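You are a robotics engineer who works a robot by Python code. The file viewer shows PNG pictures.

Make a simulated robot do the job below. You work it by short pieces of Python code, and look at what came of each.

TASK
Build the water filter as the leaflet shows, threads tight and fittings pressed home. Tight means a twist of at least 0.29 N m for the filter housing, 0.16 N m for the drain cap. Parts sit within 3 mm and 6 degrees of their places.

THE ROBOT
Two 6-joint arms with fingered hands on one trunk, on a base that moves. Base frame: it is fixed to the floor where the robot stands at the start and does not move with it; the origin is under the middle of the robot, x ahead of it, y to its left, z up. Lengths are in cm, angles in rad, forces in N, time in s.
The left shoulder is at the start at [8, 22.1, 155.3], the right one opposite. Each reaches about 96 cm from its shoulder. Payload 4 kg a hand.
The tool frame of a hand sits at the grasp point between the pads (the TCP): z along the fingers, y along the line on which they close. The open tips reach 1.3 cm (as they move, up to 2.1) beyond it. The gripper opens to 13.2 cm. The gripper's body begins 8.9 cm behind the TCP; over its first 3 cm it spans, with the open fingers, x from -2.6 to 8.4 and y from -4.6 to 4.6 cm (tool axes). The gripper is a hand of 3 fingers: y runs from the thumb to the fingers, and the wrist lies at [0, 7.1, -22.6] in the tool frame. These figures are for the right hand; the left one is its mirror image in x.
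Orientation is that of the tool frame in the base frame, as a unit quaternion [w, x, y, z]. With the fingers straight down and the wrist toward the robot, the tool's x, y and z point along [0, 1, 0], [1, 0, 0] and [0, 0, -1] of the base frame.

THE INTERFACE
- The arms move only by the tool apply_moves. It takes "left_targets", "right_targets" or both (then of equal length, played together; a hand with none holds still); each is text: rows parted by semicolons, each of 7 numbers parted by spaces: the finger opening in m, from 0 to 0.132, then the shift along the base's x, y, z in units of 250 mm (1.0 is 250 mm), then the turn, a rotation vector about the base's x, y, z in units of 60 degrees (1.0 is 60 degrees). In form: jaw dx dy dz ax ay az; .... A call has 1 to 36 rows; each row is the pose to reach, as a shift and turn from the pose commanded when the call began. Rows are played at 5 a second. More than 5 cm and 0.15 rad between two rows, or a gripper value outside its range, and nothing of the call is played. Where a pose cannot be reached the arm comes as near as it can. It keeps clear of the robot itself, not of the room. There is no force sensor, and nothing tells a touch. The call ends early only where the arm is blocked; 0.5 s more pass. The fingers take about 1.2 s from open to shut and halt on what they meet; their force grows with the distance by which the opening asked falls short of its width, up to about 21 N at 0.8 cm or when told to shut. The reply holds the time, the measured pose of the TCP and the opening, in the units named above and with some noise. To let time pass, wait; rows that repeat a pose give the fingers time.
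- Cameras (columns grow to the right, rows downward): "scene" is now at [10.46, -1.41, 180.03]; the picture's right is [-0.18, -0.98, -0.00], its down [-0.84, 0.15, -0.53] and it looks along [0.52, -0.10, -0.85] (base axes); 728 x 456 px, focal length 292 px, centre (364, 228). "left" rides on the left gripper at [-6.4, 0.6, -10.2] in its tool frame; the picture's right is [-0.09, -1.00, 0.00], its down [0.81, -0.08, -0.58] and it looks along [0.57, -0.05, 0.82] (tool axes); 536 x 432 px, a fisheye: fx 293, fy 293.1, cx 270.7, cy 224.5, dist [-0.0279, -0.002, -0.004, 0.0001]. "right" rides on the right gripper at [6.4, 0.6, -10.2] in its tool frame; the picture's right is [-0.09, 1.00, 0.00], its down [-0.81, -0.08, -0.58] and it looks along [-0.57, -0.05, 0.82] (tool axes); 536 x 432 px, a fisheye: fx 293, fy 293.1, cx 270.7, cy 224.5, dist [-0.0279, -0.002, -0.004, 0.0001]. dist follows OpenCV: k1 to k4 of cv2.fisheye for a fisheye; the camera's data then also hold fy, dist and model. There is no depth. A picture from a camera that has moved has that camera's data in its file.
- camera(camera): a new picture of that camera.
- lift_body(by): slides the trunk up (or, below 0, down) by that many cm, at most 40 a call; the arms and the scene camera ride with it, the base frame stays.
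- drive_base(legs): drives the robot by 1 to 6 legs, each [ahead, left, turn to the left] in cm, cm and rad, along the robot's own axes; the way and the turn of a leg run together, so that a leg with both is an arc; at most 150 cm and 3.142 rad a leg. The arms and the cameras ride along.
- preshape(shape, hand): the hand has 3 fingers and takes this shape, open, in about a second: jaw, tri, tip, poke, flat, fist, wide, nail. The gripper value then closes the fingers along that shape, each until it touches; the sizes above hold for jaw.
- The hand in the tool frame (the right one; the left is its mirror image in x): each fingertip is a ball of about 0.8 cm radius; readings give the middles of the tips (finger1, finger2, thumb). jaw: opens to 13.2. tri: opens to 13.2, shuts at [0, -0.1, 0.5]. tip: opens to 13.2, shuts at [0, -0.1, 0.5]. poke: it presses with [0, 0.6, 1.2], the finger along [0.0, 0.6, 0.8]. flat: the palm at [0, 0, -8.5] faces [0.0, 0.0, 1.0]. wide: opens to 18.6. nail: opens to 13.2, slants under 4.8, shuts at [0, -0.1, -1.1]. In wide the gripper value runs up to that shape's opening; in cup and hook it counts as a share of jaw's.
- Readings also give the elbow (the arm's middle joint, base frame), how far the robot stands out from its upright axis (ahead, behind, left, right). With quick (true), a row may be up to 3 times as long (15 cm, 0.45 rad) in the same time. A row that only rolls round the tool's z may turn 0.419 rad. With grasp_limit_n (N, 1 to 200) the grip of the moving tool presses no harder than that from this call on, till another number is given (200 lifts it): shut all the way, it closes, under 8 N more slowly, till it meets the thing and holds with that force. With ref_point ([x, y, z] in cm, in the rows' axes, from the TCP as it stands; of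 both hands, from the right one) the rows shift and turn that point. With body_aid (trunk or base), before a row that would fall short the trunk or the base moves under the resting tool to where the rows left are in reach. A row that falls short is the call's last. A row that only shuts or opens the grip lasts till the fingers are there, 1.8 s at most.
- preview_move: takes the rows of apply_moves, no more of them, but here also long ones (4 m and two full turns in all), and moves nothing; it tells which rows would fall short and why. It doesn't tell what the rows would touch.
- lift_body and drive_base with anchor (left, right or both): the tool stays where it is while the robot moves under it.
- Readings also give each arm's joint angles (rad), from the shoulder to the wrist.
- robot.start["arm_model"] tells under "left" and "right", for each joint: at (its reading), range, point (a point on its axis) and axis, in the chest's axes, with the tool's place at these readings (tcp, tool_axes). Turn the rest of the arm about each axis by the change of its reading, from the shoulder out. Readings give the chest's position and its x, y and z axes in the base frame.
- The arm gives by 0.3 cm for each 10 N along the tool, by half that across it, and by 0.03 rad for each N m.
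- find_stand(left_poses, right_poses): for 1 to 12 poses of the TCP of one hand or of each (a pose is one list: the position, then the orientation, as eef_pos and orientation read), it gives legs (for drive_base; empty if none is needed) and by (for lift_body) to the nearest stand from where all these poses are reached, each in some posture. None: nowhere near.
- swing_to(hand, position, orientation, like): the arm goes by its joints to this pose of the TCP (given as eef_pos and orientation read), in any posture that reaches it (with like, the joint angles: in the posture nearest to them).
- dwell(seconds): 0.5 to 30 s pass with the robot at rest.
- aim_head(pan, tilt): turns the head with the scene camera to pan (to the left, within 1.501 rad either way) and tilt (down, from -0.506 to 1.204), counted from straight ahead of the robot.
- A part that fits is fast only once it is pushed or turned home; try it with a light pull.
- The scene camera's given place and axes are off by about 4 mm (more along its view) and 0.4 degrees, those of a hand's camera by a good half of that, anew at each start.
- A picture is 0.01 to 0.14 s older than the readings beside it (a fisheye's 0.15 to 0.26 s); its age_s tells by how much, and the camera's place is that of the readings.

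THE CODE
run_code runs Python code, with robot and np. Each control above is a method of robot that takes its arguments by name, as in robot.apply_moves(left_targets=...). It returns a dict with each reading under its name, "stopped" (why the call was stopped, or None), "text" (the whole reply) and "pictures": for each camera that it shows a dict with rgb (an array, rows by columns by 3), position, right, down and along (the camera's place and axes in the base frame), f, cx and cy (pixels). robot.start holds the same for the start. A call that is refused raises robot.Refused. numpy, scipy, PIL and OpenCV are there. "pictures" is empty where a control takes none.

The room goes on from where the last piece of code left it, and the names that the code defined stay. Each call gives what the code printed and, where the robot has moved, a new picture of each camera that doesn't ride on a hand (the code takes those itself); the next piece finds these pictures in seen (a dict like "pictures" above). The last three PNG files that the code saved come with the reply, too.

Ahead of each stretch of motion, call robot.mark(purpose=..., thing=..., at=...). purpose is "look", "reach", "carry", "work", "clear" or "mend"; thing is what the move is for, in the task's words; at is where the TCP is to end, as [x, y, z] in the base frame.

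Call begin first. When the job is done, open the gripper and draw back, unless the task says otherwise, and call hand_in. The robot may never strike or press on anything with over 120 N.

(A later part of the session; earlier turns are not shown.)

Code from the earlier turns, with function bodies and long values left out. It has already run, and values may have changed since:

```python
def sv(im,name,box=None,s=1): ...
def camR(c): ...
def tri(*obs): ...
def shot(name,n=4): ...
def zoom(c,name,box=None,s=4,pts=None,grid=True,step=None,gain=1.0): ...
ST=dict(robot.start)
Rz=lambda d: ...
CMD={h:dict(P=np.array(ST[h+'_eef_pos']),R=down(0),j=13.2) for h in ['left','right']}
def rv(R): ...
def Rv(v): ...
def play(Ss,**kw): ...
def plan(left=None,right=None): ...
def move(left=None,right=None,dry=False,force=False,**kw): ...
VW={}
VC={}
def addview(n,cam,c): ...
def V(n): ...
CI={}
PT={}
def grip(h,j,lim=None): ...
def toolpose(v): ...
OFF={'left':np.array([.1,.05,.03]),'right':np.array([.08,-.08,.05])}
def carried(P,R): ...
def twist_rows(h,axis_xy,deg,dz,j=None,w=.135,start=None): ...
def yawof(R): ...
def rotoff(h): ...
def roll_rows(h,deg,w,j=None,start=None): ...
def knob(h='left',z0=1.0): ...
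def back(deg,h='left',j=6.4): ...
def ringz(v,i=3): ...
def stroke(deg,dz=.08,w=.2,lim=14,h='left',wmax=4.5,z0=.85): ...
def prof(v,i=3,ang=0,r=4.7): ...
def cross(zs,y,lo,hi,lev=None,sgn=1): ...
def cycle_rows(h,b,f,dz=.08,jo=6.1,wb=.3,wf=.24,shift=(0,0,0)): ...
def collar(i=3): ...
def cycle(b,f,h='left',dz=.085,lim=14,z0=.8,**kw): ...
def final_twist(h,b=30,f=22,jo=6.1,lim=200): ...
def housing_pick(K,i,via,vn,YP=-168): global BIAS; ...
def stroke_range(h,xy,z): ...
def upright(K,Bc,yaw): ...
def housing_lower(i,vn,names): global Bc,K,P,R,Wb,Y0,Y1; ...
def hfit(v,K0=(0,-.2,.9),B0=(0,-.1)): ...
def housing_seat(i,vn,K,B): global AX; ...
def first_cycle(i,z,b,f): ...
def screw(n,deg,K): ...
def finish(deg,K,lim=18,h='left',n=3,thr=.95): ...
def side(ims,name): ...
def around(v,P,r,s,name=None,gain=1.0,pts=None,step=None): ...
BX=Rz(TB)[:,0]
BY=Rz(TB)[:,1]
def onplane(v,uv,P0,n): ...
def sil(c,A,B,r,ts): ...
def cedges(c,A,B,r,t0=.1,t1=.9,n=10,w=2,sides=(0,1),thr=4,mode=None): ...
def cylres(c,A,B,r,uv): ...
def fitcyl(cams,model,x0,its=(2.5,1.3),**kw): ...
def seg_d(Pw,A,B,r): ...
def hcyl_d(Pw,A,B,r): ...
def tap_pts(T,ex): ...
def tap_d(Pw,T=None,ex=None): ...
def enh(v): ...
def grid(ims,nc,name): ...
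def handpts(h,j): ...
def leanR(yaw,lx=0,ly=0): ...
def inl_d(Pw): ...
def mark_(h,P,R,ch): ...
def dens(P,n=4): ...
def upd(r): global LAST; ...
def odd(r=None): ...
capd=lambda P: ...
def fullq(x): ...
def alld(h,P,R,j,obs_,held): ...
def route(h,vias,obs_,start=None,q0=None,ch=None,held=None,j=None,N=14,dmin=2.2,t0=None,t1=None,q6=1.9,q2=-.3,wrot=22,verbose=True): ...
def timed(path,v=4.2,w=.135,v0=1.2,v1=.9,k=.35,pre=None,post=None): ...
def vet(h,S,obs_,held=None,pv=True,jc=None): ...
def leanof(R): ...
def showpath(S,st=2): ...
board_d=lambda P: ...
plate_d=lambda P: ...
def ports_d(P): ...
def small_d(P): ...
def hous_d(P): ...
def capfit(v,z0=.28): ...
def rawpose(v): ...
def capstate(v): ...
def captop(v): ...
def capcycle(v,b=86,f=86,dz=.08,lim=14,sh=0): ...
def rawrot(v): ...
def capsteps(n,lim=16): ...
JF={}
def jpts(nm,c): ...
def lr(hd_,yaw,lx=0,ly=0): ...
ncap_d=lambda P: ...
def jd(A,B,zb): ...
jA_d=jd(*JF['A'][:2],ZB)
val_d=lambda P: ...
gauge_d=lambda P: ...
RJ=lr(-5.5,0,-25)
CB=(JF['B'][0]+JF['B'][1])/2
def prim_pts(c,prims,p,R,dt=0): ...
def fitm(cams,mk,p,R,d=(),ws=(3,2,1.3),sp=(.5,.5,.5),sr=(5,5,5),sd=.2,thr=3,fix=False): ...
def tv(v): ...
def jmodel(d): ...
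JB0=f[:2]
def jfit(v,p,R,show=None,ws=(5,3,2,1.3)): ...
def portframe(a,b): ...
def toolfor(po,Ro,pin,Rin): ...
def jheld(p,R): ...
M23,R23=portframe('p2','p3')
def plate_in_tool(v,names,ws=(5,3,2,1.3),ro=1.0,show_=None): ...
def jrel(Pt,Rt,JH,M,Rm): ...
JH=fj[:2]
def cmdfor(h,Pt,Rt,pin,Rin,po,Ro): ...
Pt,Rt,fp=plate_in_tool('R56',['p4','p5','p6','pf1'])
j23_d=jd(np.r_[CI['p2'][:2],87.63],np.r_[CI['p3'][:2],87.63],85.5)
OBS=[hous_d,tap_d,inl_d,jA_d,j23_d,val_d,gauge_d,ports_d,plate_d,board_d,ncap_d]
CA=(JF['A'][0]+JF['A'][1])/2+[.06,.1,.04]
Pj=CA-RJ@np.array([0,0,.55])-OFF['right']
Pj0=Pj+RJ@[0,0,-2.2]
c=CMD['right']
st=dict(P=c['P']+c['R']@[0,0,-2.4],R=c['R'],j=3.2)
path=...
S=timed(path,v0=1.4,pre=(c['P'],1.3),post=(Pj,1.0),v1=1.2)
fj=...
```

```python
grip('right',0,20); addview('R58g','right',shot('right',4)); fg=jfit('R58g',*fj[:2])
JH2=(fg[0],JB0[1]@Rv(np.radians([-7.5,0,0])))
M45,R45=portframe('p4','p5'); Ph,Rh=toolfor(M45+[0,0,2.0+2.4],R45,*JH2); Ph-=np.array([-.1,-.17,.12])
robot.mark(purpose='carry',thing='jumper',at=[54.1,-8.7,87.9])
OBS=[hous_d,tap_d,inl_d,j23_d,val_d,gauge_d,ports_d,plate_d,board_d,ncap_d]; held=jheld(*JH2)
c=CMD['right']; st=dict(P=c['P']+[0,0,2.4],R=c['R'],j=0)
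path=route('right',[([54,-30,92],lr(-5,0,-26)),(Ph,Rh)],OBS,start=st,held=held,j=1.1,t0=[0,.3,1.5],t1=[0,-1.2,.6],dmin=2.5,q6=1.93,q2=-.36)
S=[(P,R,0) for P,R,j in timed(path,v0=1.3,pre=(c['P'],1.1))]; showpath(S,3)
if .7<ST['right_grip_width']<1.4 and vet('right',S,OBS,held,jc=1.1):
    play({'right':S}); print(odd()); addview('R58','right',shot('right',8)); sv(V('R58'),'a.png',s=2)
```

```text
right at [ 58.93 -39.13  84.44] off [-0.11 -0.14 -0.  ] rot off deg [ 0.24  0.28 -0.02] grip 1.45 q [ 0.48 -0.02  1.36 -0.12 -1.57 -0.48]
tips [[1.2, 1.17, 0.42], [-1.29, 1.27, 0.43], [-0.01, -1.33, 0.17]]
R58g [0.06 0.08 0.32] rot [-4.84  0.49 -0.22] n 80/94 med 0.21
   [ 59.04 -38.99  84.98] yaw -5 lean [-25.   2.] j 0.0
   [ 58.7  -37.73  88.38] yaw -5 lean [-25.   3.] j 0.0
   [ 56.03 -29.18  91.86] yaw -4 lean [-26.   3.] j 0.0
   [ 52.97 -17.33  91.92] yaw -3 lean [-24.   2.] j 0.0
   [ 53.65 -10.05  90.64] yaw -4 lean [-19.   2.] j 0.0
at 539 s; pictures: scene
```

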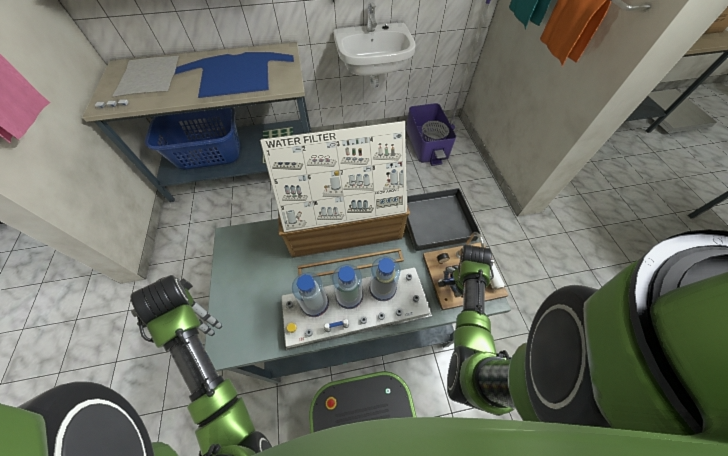

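```python
addview('R58h','right',shot('right',6)); fh=jfit('R58h',*fg[:2])
side([zoom(tv(v),None,(170,95,370,310),3,gain=1.5) for v in['R52g','R58g','R58h']],'a.png'); print(LAST['right_fingertips'],LAST['right_grip_width'])
```

```text
R58h [0.06 0.08 0.32] rot [-4.86  0.32 -0.17] n 78/94 med 0.21
[[1.2, 1.17, 0.42], [-1.29, 1.27, 0.43], [-0.01, -1.33, 0.17]] 1.45
at 539 s; pictures: a.png
```

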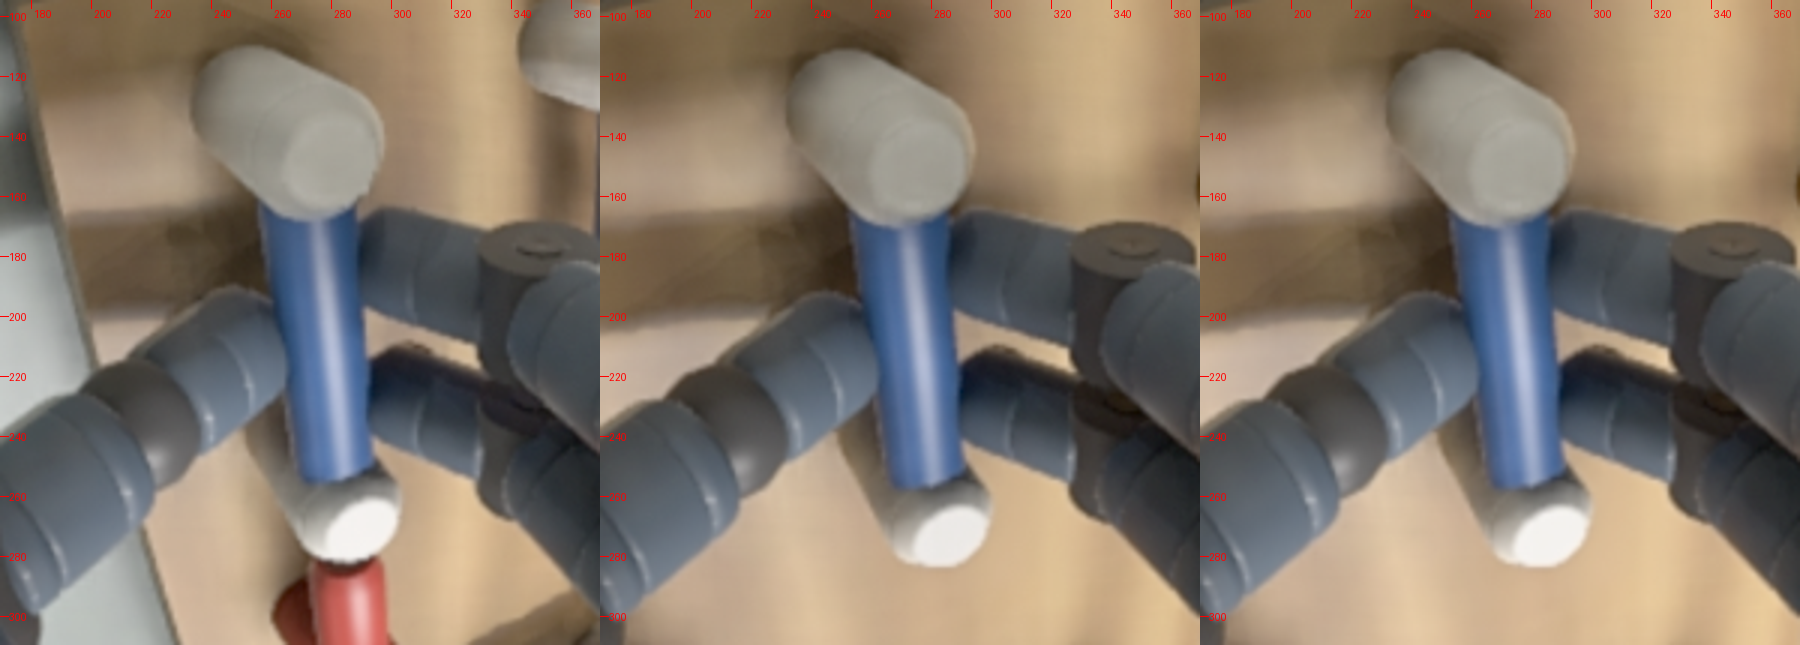

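```python
if vet('right',S,OBS,held,jc=1.1):
    play({'right':S}); print(odd()); addview('R58','right',shot('right',8)); sv(V('R58'),'a.png',s=2)
    fj=jfit('R58',*JH2); fj=jfit('R58',*fj[:2]); JH2=fj[:2]; print(ST['right_fingertips'])
```

```text
15 rows; q2 min -0.36 q4 min 1.37 |q6| max 1.87 q7 -0.48..0.46 err 0.000 clear [ 2.47  5.93  9.58  3.9   3.82  3.82  0.55  2.25 -0.61 20.87]
every row is in reach
right at [54.24 -8.6  90.3 ] off [-0.   -0.04  0.21] rot off deg [-0.06 -0.17 -0.03] grip 1.43 q [-0.47 -0.22  1.73  0.17 -1.87  0.46]
[]
R58 [-0.01  0.1   0.38] rot [-8.56  1.4  -0.9 ] n 68/94 med 0.22
R58 [-0.01  0.1   0.38] rot [-8.56  1.42 -0.91] n 68/94 med 0.22
[[1.23, 1.12, 0.39], [-1.18, 1.08, 0.4], [-0.01, -1.33, 0.17]]
at 543 s; pictures: scene, a.png
```

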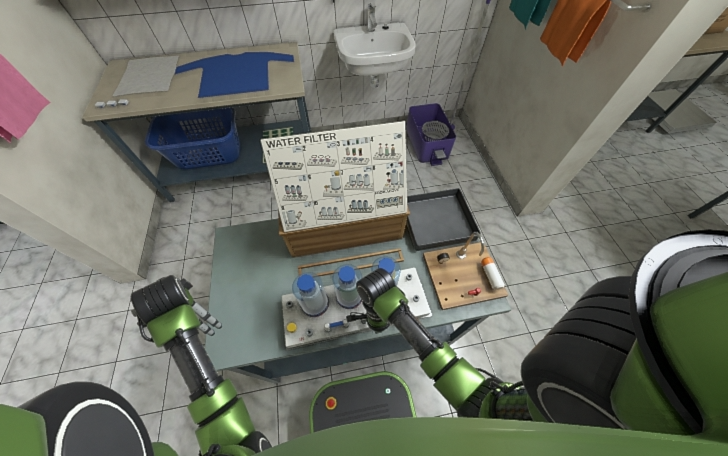

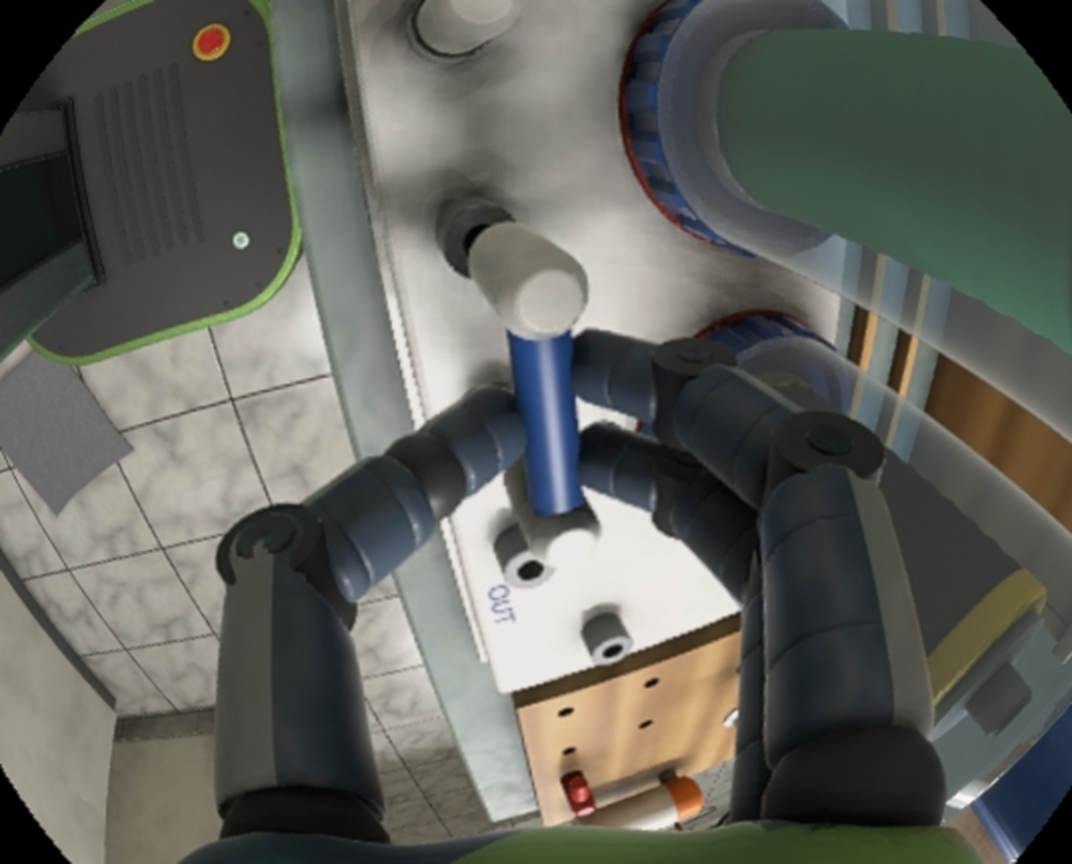

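```python
Pt,Rt,fp=plate_in_tool('R58',['p6','pf1',('p4',(100,240))]); po,Ro=jrel(Pt,Rt,JH2,M45,R45)
side([zoom(tv('R58'),None,(195,80,325,280),5,pts=np.vstack([fp[5][0],fj[5][0]]),gain=1.3),zoom(tv('R58'),None,(215,190,345,390),5,pts=np.vstack([fp[5][0],fj[5][0]]),gain=1.3)],'a.png')
```

```text
R58 tool true-raw [-0.07  0.08 -0.06] [ 0.03  0.02 -0.05] true-cmd [-0.02 -0.1   0.06] n 74/84 med 0.23
jumper in the port frame: centre [ 0.01 -0.12  4.29] rot [-1.1   1.35 -0.73] stem tips [ 2.93 -0.22  0.83] [-3.07 -0.14  0.97]
at 543 s; pictures: a.png
```

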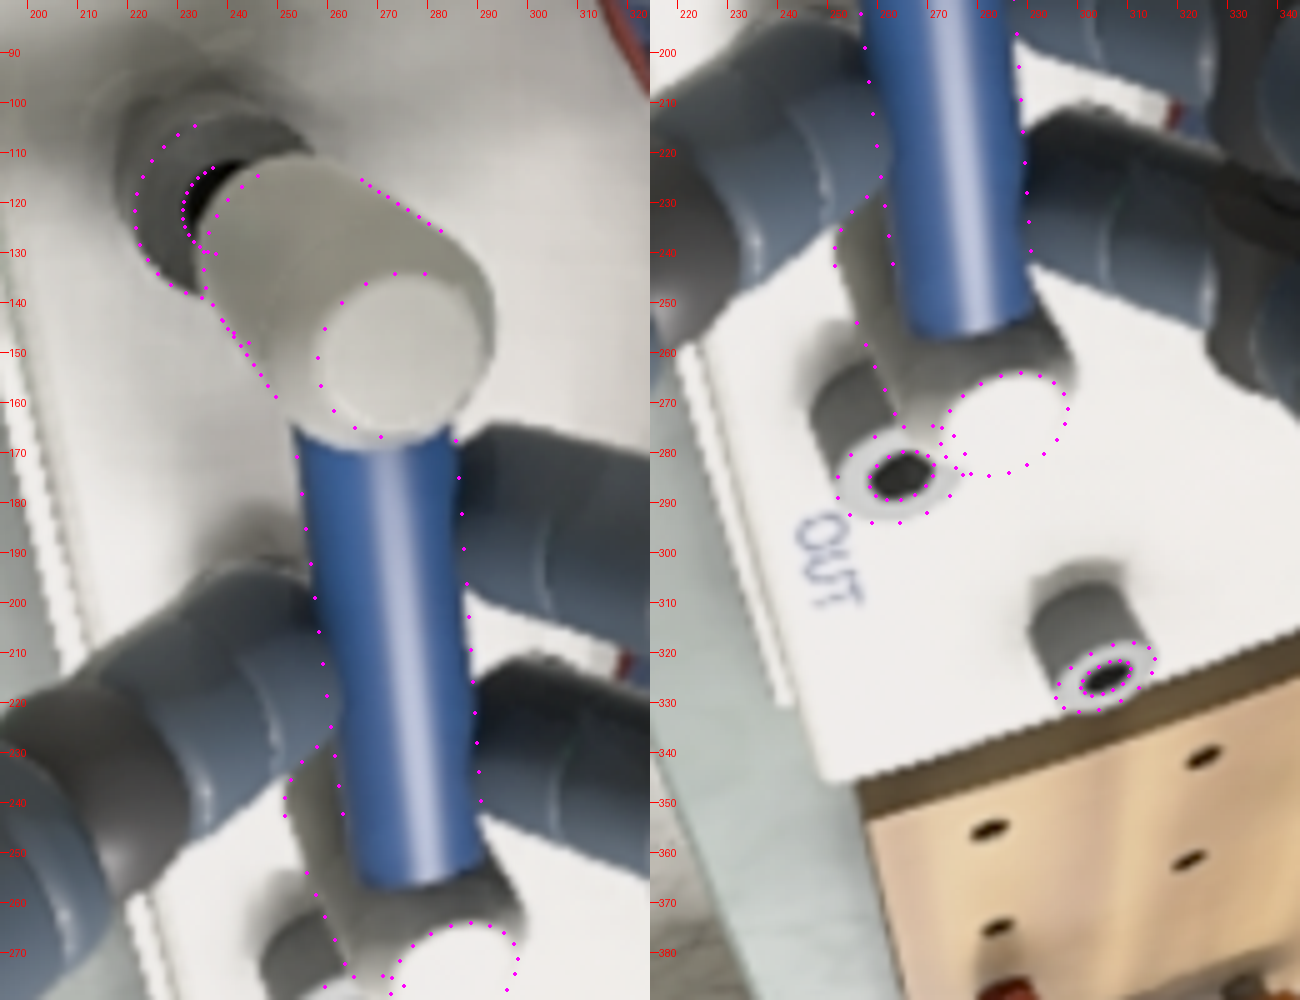

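```python
JHs=(JH2[0]+[.07,0,-.08],JH2[1]@Rv(np.radians([0,-1.3,.7])))
P1,R1=cmdfor('right',Pt,Rt,*JHs,M45+[0,0,2.1],R45); print(P1,leanof(R1))
S=plan(right=[dict(P=P1+[0,0,1.75],R=R1,v=.7,w=.05,b=.8),dict(P=P1+[0,0,.45],v=.55)])['right']; vet('right',S,[hous_d],pv=False,jc=1.1); play({'right':S}); print(odd())
dz=ST['right_eef_pos'][2]-CMD['right']['P'][2]
if dz<.42:
    robot.mark(purpose='work',thing='jumper',at=[float(x) for x in P1])
    move(right=[dict(P=P1-[0,0,.62],v=.45)])
addview('R59','right',shot('right',6)); Pt,Rt,fp=plate_in_tool('R59',['p6','pf1']); fj=jfit('R59',*JHs); po,Ro=jrel(Pt,Rt,fj[:2],M45,R45); print(ST['right_fingertips'])
side([zoom(tv(v),None,(215,90,325,330),4,gain=1.3) for v in['R55','R59']],'a.png')
```

```text
[54.15 -8.63 87.82] [-16.17   1.35]
5 rows; q2 min -0.20 q4 min 1.64 |q6| max 1.87 q7 0.44..0.45 err 0.000 clear [2.52]
right at [54.17 -8.8  88.48] off [ 0.02 -0.17  0.21] rot off deg [ 0.17 -0.14  0.  ] grip 1.42 q [-0.46 -0.2   1.66  0.17 -1.84  0.44]
[]
right at [54.35 -8.63 88.03] off [ 0.2  -0.    0.83] rot off deg [ 0.15 -0.31  0.08] grip 1.43 q [-0.46 -0.2   1.64  0.17 -1.81  0.43]
R59 tool true-raw [0.03 0.04 0.02] [0.   0.01 0.03] true-cmd [-0.   -0.12  0.56] n 54/56 med 0.18
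R59 [0.06 0.15 0.21] rot [-8.36 -0.25 -0.13] n 70/94 med 0.24
jumper in the port frame: centre [-0.02 -0.03  2.09] rot [ 0.04 -0.59 -0.09] stem tips [ 3.02 -0.03 -1.28] [-2.98 -0.02 -1.34]
[[1.23, 1.12, 0.39], [-1.2, 1.18, 0.41], [0.0, -1.18, 0.29]]
at 546 s; pictures: scene, a.png
```

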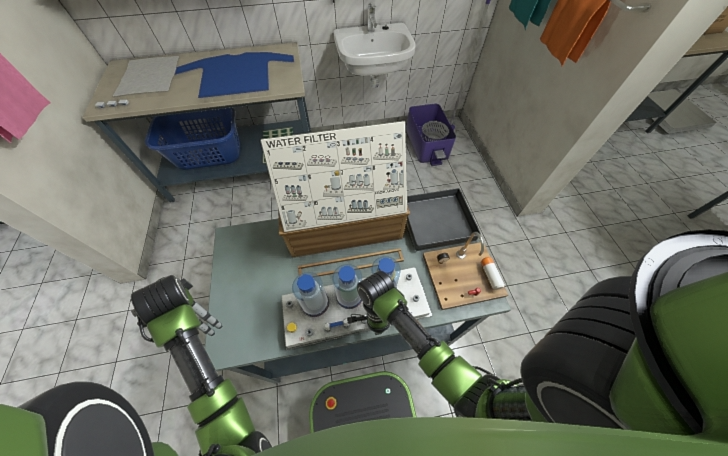

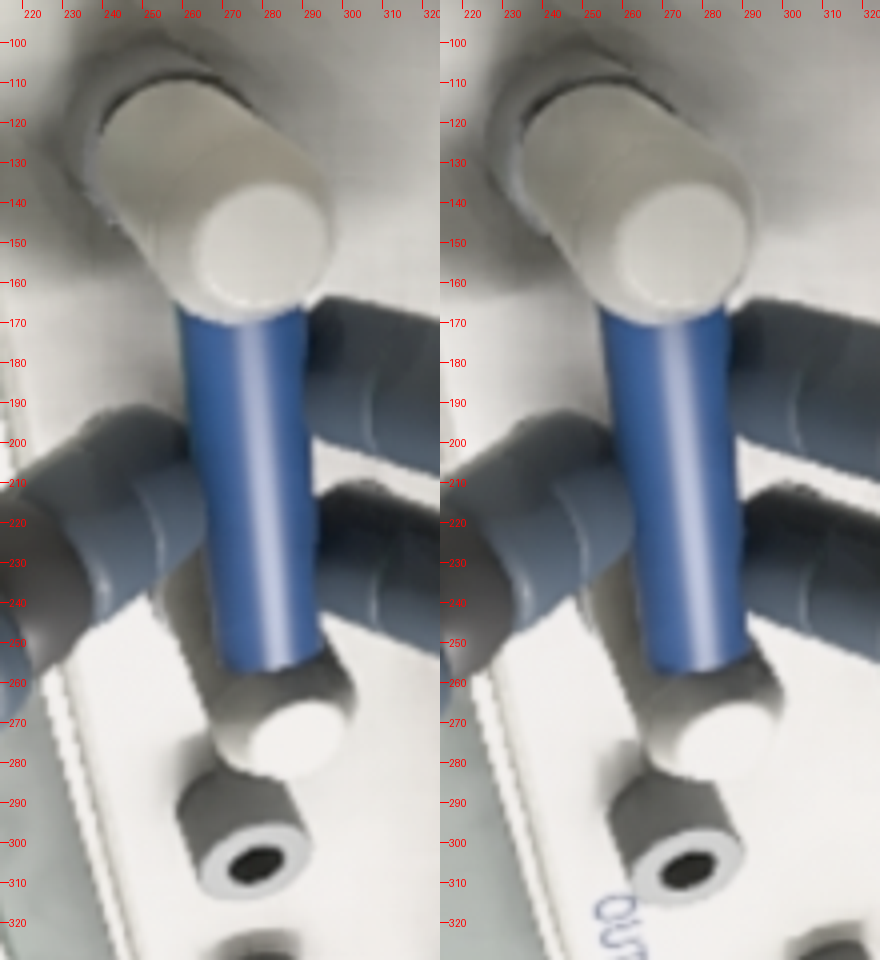

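```python
c=CMD['right']; move(right=[dict(P=c['P']+[0,0,.88],v=.45)]); print(odd())
addview('R60','right',shot('right',6)); Pt,Rt,fp=plate_in_tool('R60',['p6','pf1']); fj=jfit('R60',*fj[:2]); po,Ro=jrel(Pt,Rt,fj[:2],M45,R45)
G0=np.array([67.1,-39.6,86.3])
side([around('R51',G0-[0,0,1],(52,45),5.5,gain=1.4),around('R57',G0-[0,0,1],(52,45),5.5,gain=1.4),around('R13',G0-[0,0,1],(30,32),8,gain=1.4)],'a.png')
VL=np.array([52.5,-45.3,83.8])
side([around(v,VL,(38,38),6,gain=1.2) for v in['R51','R57','R13','L36']],'b.png')
```

```text
right at [54.28 -8.68 87.99] off [ 0.13 -0.05 -0.09] rot off deg [ 0.08 -0.21 -0.01] grip 1.36 q [-0.46 -0.2   1.65  0.17 -1.83  0.44]
[]
R60 tool true-raw [-0.07  0.22 -0.01] [0.07 0.02 0.04] true-cmd [-0.03 -0.06 -0.19] n 53/56 med 0.21
R60 [0.06 0.15 0.28] rot [-9.12 -0.02 -0.  ] n 70/94 med 0.28
jumper in the port frame: centre [ 0.04 -0.02  2.15] rot [-0.4  -0.42  0.07] stem tips [ 3.06 -0.04 -1.23] [-2.94 -0.04 -1.28]
at 547 s; pictures: scene, a.png, b.png
```

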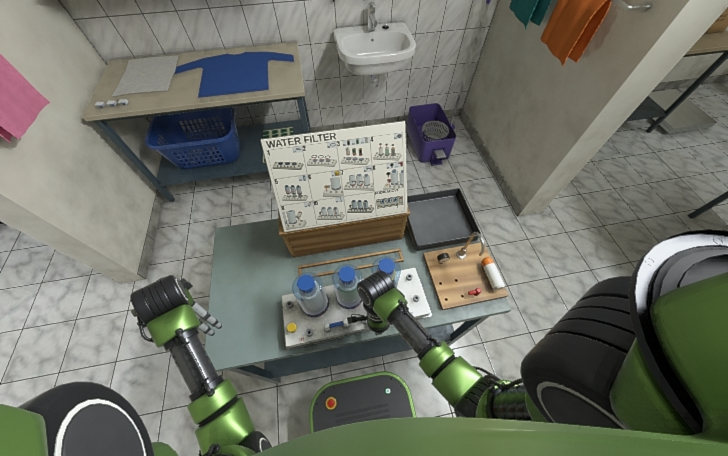

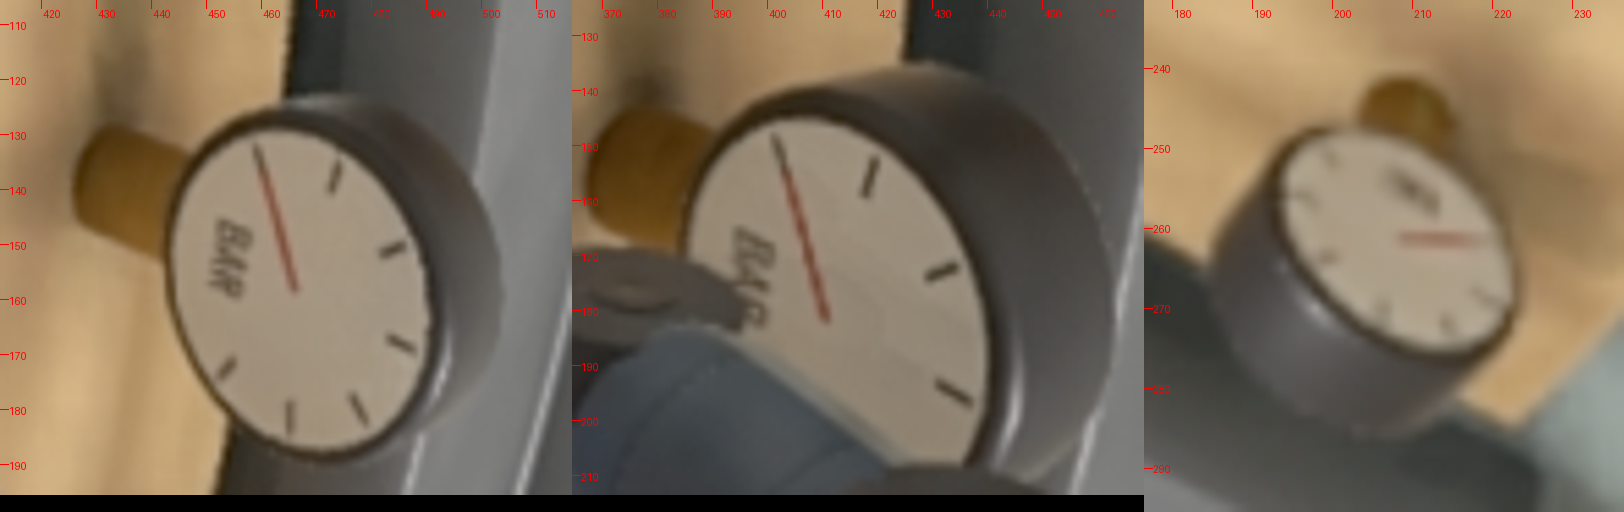

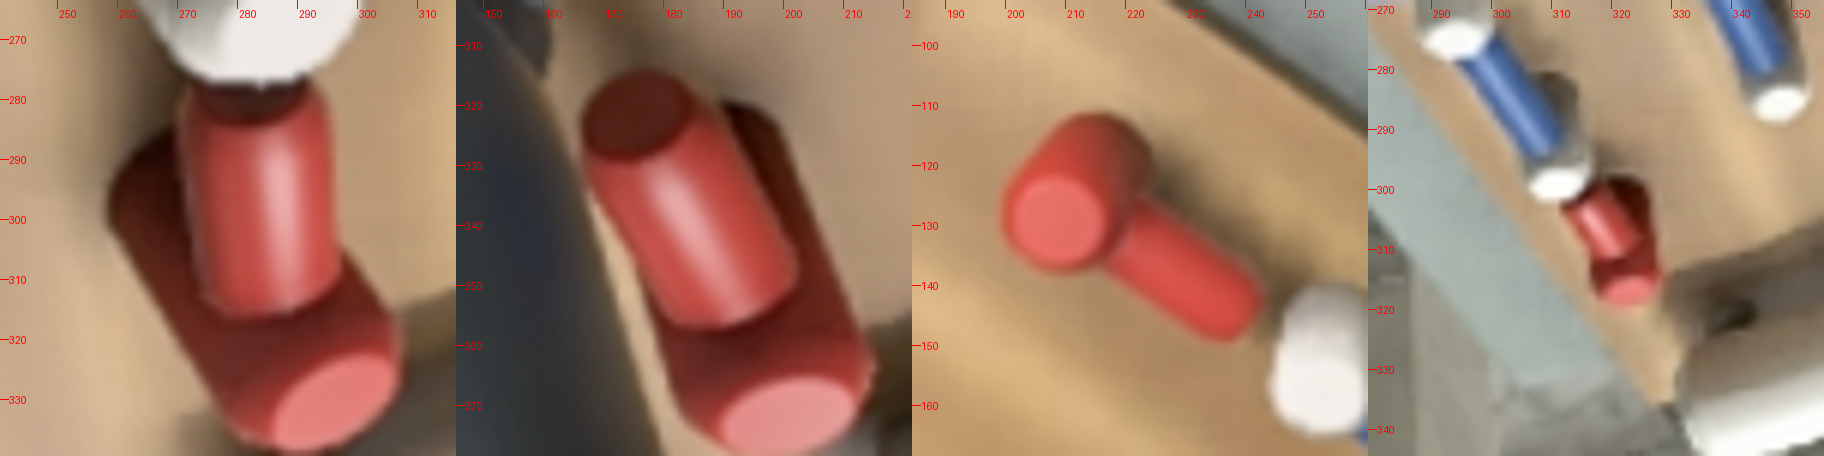

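```python
def fromtool(v,pin,Rin,pw):
    """correct a hand view so that a known part (tool-frame fit) lands at its world place"""
    P,R=toolpose(v); return pw-(P+R@pin)
D0=tri((V('R51'),466.3,159),(V('R57'),410.5,182),(V('R13'),208.5,261.5),(V('R27'),225.3,221.3)); print(D0)
MX=np.array([[0,0,1.],[1,0,0],[0,1,0]])   # circle in the YZ plane: angle 0 = +Y, 90 = +Z
def gmodel(d):
    t,rd,rb,rs,zb=d
    dial=lambda a:('cir',[-t,0,0],rd,a,20,MX); back=lambda a:('cir',[t-.12,0,0],rb,a,12,MX)
    stem=[('cyl',[0,0,zb+.1],[0,0,zb+.9],rs,k,4) for k in(0,1)]
    return [[dial((0,360)),back((30,150)),('cir',[0,0,zb],rs,(120,220),7)]+stem,[dial((-70,140)),back((20,130)),('cir',[0,0,zb],rs,(110,200),7)]+stem,[dial((0,360)),back((40,150)),('cir',[0,0,zb],rs,(120,220),7)],[dial((0,360)),back((40,150))]]
vs=['R51','R57','R13','R27']; RB=Rz(-5.5)
f=fitm([V(v) for v in vs],gmodel,D0[0]+BX*1.0,RB,[1.0,1.85,2.05,.7,-4.3],ws=(6,4,3,2,1.3),sr=(.3,.3,2),sd=.4); print(f[0],np.degrees(rv(f[1])),f[2],f[4]); GF=f
side([around(v,G0-[0,0,1],r,s,gain=1.4,pts=p) for v,r,s,p in zip(vs,[(52,45),(52,45),(30,32)],[5.5,5.5,8],f[5])],'a.png')
def vmodel(d):
    rb,zt,rt,zb,rs,L,re=d
    body=[('cyl',[0,0,zb+.2],[0,0,zt-.5],rb,k,7) for k in(0,1)]; sp=[('cyl',[0,1.3,0],[0,L-.4,0],rs,k,6) for k in(0,1)]; top=('cir',[0,0,zt],rt,(0,360),16)
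    end=('cir',[0,L,0],re,(0,360),14,np.array([[1.,0,0],[0,0,-1],[0,1,0]]))
    return [body+sp+[top,('cir',[0,0,zb],rb,(120,170),5)],sp+[top,end]+body,body+sp+[top,('cir',[0,0,zb],rb,(130,230),7)],body+sp+[top]]
f=fitm([V(v) for v in vs],vmodel,np.r_[PT['val'][:2],84.0],RB,[1.0,1.15,.72,-2,.7,3.3,.55],ws=(6,4,3,2,1.3),sr=(.3,.3,2),sd=.3); print(f[0],np.degrees(rv(f[1])),f[2],f[4]); VF=f
side([around(v,VL,(38,38),7,gain=1.2,pts=p) for v,p in zip(vs[:3],f[5])],'b.png')
```

```text
(array([ 66.12, -39.8 ,  85.78]), array([0.17, 0.09, 0.02, 0.1 ]))
[ 67.14 -39.87  85.71] [ 0.16  0.09 -3.41] [ 0.99  1.86  2.23  0.67 -3.85] n 122/165 med 0.22
[ 52.54 -46.56  84.12] [ 0.19  0.11 -5.62] [ 0.97  1.24  0.73 -2.18  0.7   3.42  0.51] n 170/194 med 0.30
at 547 s; pictures: a.png, b.png
```

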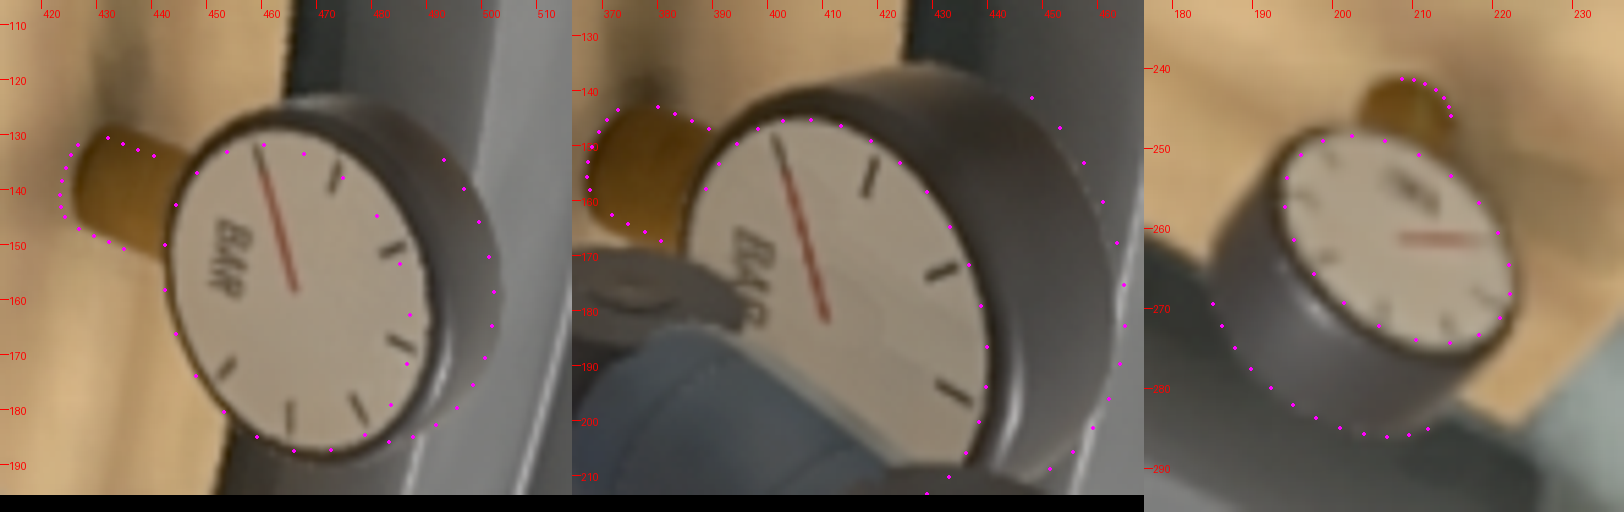

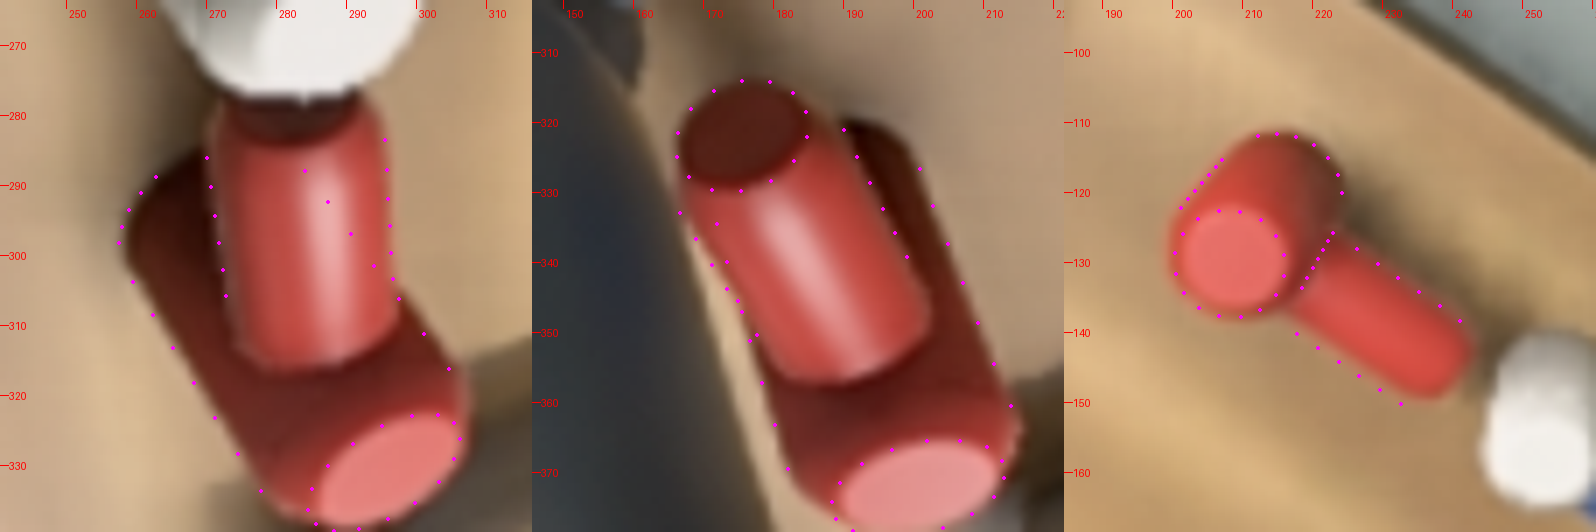

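```python
f57=jfit('R57',*JB0)
for v,pin,pw in[('R51',JB0[0],CB),('R57',f57[0],(JF['A'][0]+JF['A'][1])/2)]:
    d=fromtool(v,pin,None,pw); print(v,d); VC[v]=VC[v]+np.r_[camR(VW[v][1]).T@(d*.8),0,0,0]
GF=fitm([V(v) for v in vs],gmodel,GF[0],RB,[1.0,1.9,2.1,.7,-3.85],ws=(5,4,3,2,1.3),sr=(.3,.3,2),sd=.3); print(GF[0],np.degrees(rv(GF[1])),GF[2],GF[4])
VF=fitm([V(v) for v in vs],vmodel,VF[0],RB,[1.0,1.2,.72,-2.15,.7,3.4,.52],ws=(4,3,2,1.3),sr=(.3,.3,2),sd=.2); print(VF[0],np.degrees(rv(VF[1])),VF[2],VF[4])
side([around(v,G0-[0,0,1],r,s,gain=1.4,pts=p) for v,r,s,p in zip(vs,[(52,45),(52,45),(30,32)],[5.5,5.5,8],GF[5])],'a.png')
def vd(p,R): return lambda P:np.minimum(hcyl_d(P,p+R@[0,0,-2.2],p+R@[0,0,1.25],1.0),hcyl_d(P,p,p+R@[0,3.42,0],.7))
def gd(p,R): return lambda P:np.minimum(hcyl_d(P,p+R@[-1.02,0,0],p+R@[1.02,0,0],2.15),hcyl_d(P,p,p+R@[0,0,-3.9],.7))
val_d=vd(VF[0],RB); gauge_d=gd(GF[0],RB); j45_d=jd(np.r_[CI['p4'][:2],87.63],np.r_[CI['p5'][:2],87.63],85.5)
OFF['right']=np.array([0.0,-.2,.05])
Pj=VF[0]+1.25*BY-RJ@np.array([0,.1,.45])-OFF['right']; Pj0=Pj+RJ@[0,0,-2.6]
OBS=[hous_d,tap_d,inl_d,j45_d,j23_d,val_d,gauge_d,ports_d,plate_d,board_d,ncap_d]
c=dict(CMD['right']); c['P']=c['P']-[0,0,.2]; st=dict(P=c['P']+c['R']@[0,0,-2.4],R=c['R'],j=3.2)
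path=route('right',[([51.5,-22,92],lr(-5,0,-22)),([51,-38,90],lr(-5,0,-25)),(Pj0,RJ)],OBS,start=st,j=(3.2,3.8),t0=[-.5,-1,1.2],t1=RJ@[0,0,-2.0],dmin=2.6,q6=1.92,q2=-.38)
S=timed(path,v0=1.4,pre=(c['P'],1.3),post=(Pj,1.0),v1=1.2); showpath(S,3); ok=vet('right',S,OBS)
```

```text
R57 [0.06 0.12 0.52] rot [ 0.01  0.2  -0.1 ] n 86/94 med 0.20
R51 [-0.1  -0.17 -0.08]
R57 [-0.03  0.01  0.08]
[ 67.09 -39.9   85.78] [ 0.08  0.09 -4.5 ] [ 1.    1.88  2.17  0.76 -3.78] n 151/165 med 0.23
[ 52.49 -46.56  84.01] [ 0.2  -0.04 -5.57] [ 0.98  1.39  0.71 -2.03  0.7   3.24  0.52] n 178/194 med 0.22
   [53.97 -8.61 88.48] yaw -4 lean [-16.   1.] j 3.2
   [ 52.49 -10.94  91.34] yaw -4 lean [-18.   1.] j 3.3
   [ 50.97 -21.31  91.92] yaw -5 lean [-20.   2.] j 3.4
   [ 50.43 -33.35  90.88] yaw -6 lean [-22.   3.] j 3.6
   [ 50.61 -42.99  88.51] yaw -6 lean [-24.   3.] j 3.7
   [ 51.73 -45.03  85.63] yaw -6 lean [-25.   2.] j 3.8
18 rows; q2 min -0.38 q4 min 1.37 |q6| max 1.90 q7 -0.76..0.45 err 0.000 clear [ 2.29  5.63  4.81  0.96  6.33  0.41  9.74  2.41  2.5   0.1  20.89]
every row is in reach
at 547 s; pictures: scene, a.png
```

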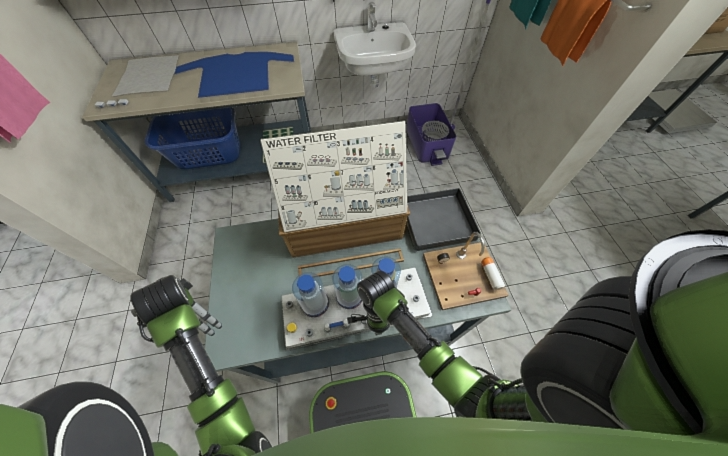

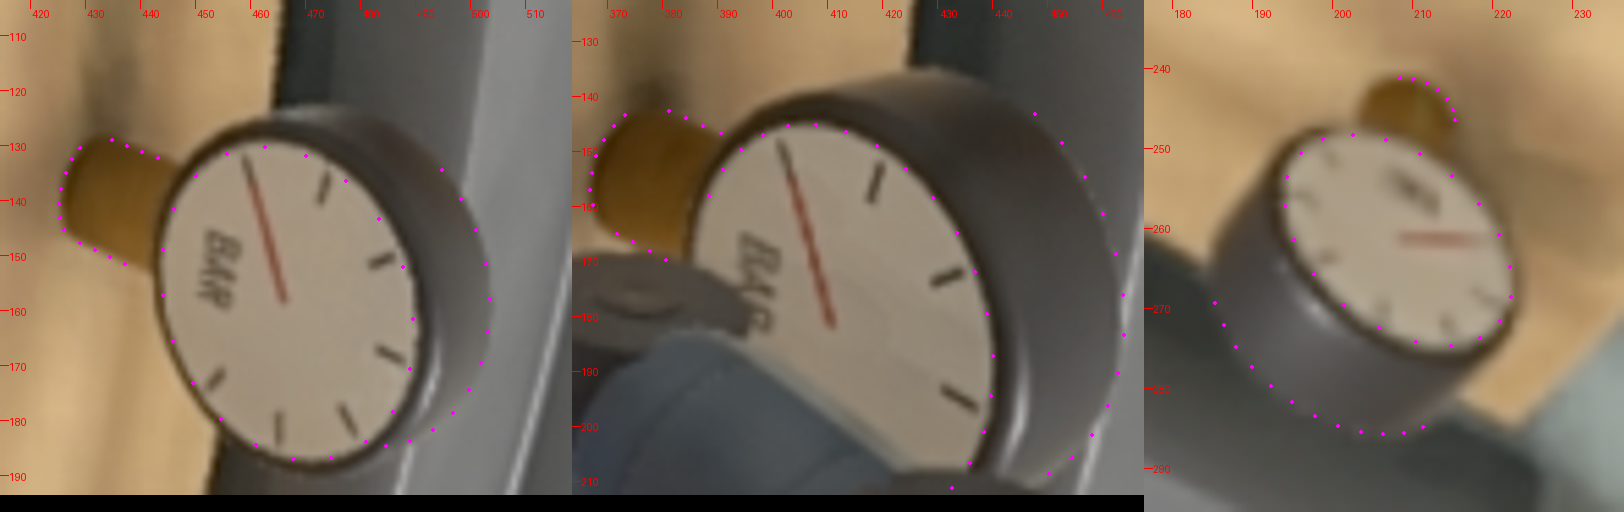

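```python
RV=lr(-5.5,0,-22); Pj=VF[0]+1.25*BY-RV@np.array([0,-.05,.42])-OFF['right']; Pj0=Pj+RV@[0,0,-2.6]
path=route('right',[p[:2] for p in path[4::4]]+[(Pj0,RV)],OBS,start=st,j=(3.2,3.6),t0=[-.5,-1,1.2],t1=RV@[0,0,-2.0],dmin=2.6,q6=1.92,q2=-.38)
S=timed(path,v0=1.4,pre=(c['P'],1.3),post=(Pj,1.0),v1=1.2)
robot.mark(purpose='clear',thing='jumper',at=[53.4,-8.6,90.3])
play({'right':[(c['P'],c['R'],3.2)]})
robot.mark(purpose='reach',thing='valve',at=[float(x) for x in Pj])
if vet('right',S,OBS):
    play({'right':S}); print(odd()); addview('R61','right',shot('right',6)); sv(V('R61'),'a.png',s=2)
```

```text
right at [54.12 -8.91 88.09] off [-0.03 -0.28  0.21] rot off deg [-0.08 -0.21 -0.03] grip 2.06 q [-0.46 -0.2   1.65  0.17 -1.83  0.43]
18 rows; q2 min -0.37 q4 min 1.34 |q6| max 1.90 q7 -0.73..0.45 err 0.000 clear [ 2.29  5.19  4.79  0.96  6.33  0.53  9.48  2.41  2.5   0.3  20.89]
every row is in reach
right at [ 52.45 -45.25  84.39] off [-0.05 -0.14  0.02] rot off deg [ 0.09  0.12 -0.02] grip 3.63 q [ 0.71 -0.02  1.36 -0.21 -1.58 -0.71]
[]
at 552 s; pictures: scene, a.png
```

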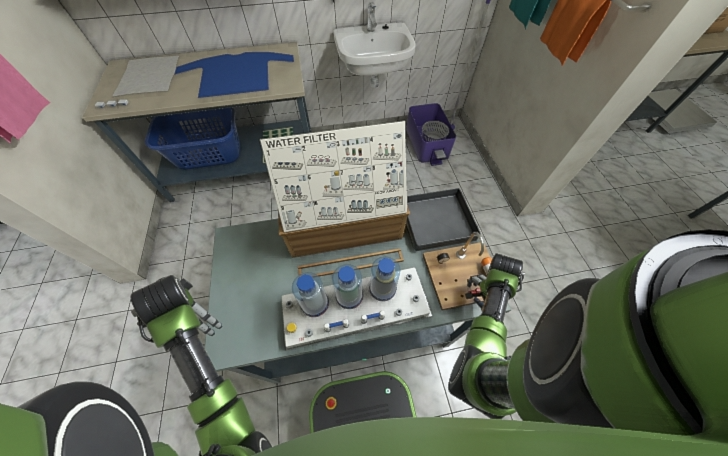

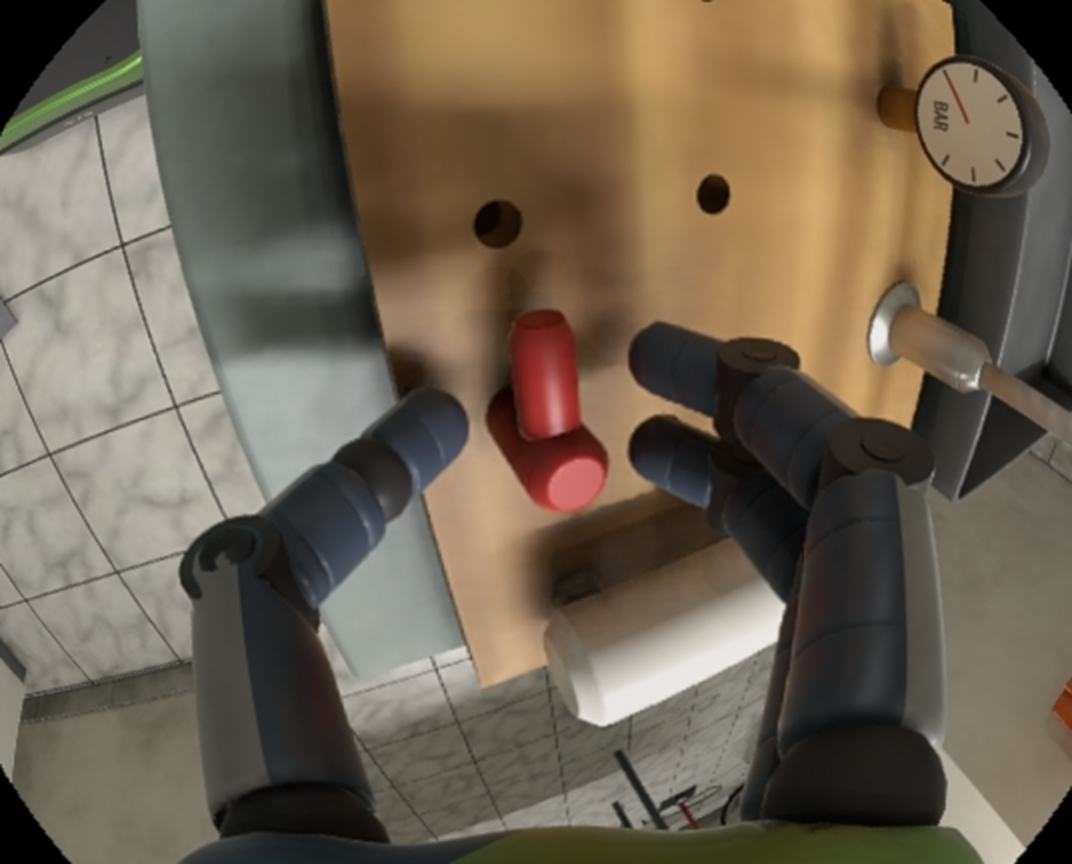

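```python
MY=np.array([[1.,0,0],[0,0,-1],[0,1,0]])
def vhand(d):
    rb,zt,rt,zb,rs,L,re=d
    return [('cyl',[0,0,zb+.2],[0,0,zt-.5],rb,0,10),('cyl',[0,0,.3],[0,0,zt-.45],rb,1,4)]+[('cyl',[0,1.3,0],[0,L-.4,0],rs,k,8) for k in(0,1)]+[('cir',[0,0,zt],rt,(0,360),20),('cir',[0,L,0],re,(200,360),8,MY),('cir',[0,0,zb],rb,(125,175),6)]
P,R=toolpose('R61'); pv0=R.T@(VF[0]-P); Rv0=R.T@RB; print(pv0)
f=fitm(tv('R61'),vhand,pv0,Rv0,VF[2],ws=(4,3,2,1.3),sd=.06,sr=(1,1,1),sp=(.25,.25,.25)); print(f[0],np.degrees(rv(Rv0.T@f[1])),f[2],f[4]); VD=f[2]; V0=f[:2]
def vfit(v,p,R,ws=(5,3,2,1.3)):
    f=fitm(tv(v),lambda d:vhand(VD),p,R,[],ws=ws,sp=(.3,.3,.3)); print(v,f[0],'rot',np.degrees(rv(V0[1].T@f[1])),f[4]); return f
if np.linalg.norm(f[0]-[-1.25,-.05,.42])<.4:
    grip('right',0,20); addview('R62g','right',shot('right',5)); fg=vfit('R62g',*V0)
    side([zoom(tv(v),None,(220,135,330,275),6,pts=g[5][0],gain=1.3) for v,g in[('R61',f),('R62g',fg)]],'a.png')
```

```text
[-1.02  0.05  0.51]
[-1.    0.1   0.53] [-0.81 -0.31 -0.82] [ 0.97  1.38  0.66 -2.03  0.68  3.26  0.54] n 63/64 med 0.13
right at [ 52.34 -45.28  84.5 ] off [-0.16 -0.17  0.13] rot off deg [ 0.03  0.19 -0.12] grip 1.35 q [ 0.71 -0.02  1.36 -0.21 -1.58 -0.7 ]
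tips [[1.24, 1.11, 0.5], [-1.3, 1.5, 0.46], [-0.03, -1.42, 0.24]]
R62g [-0.99 -0.03  0.26] rot [ 1.78 -2.06  1.63] n 58/64 med 0.30
at 553 s; pictures: scene, a.png
```

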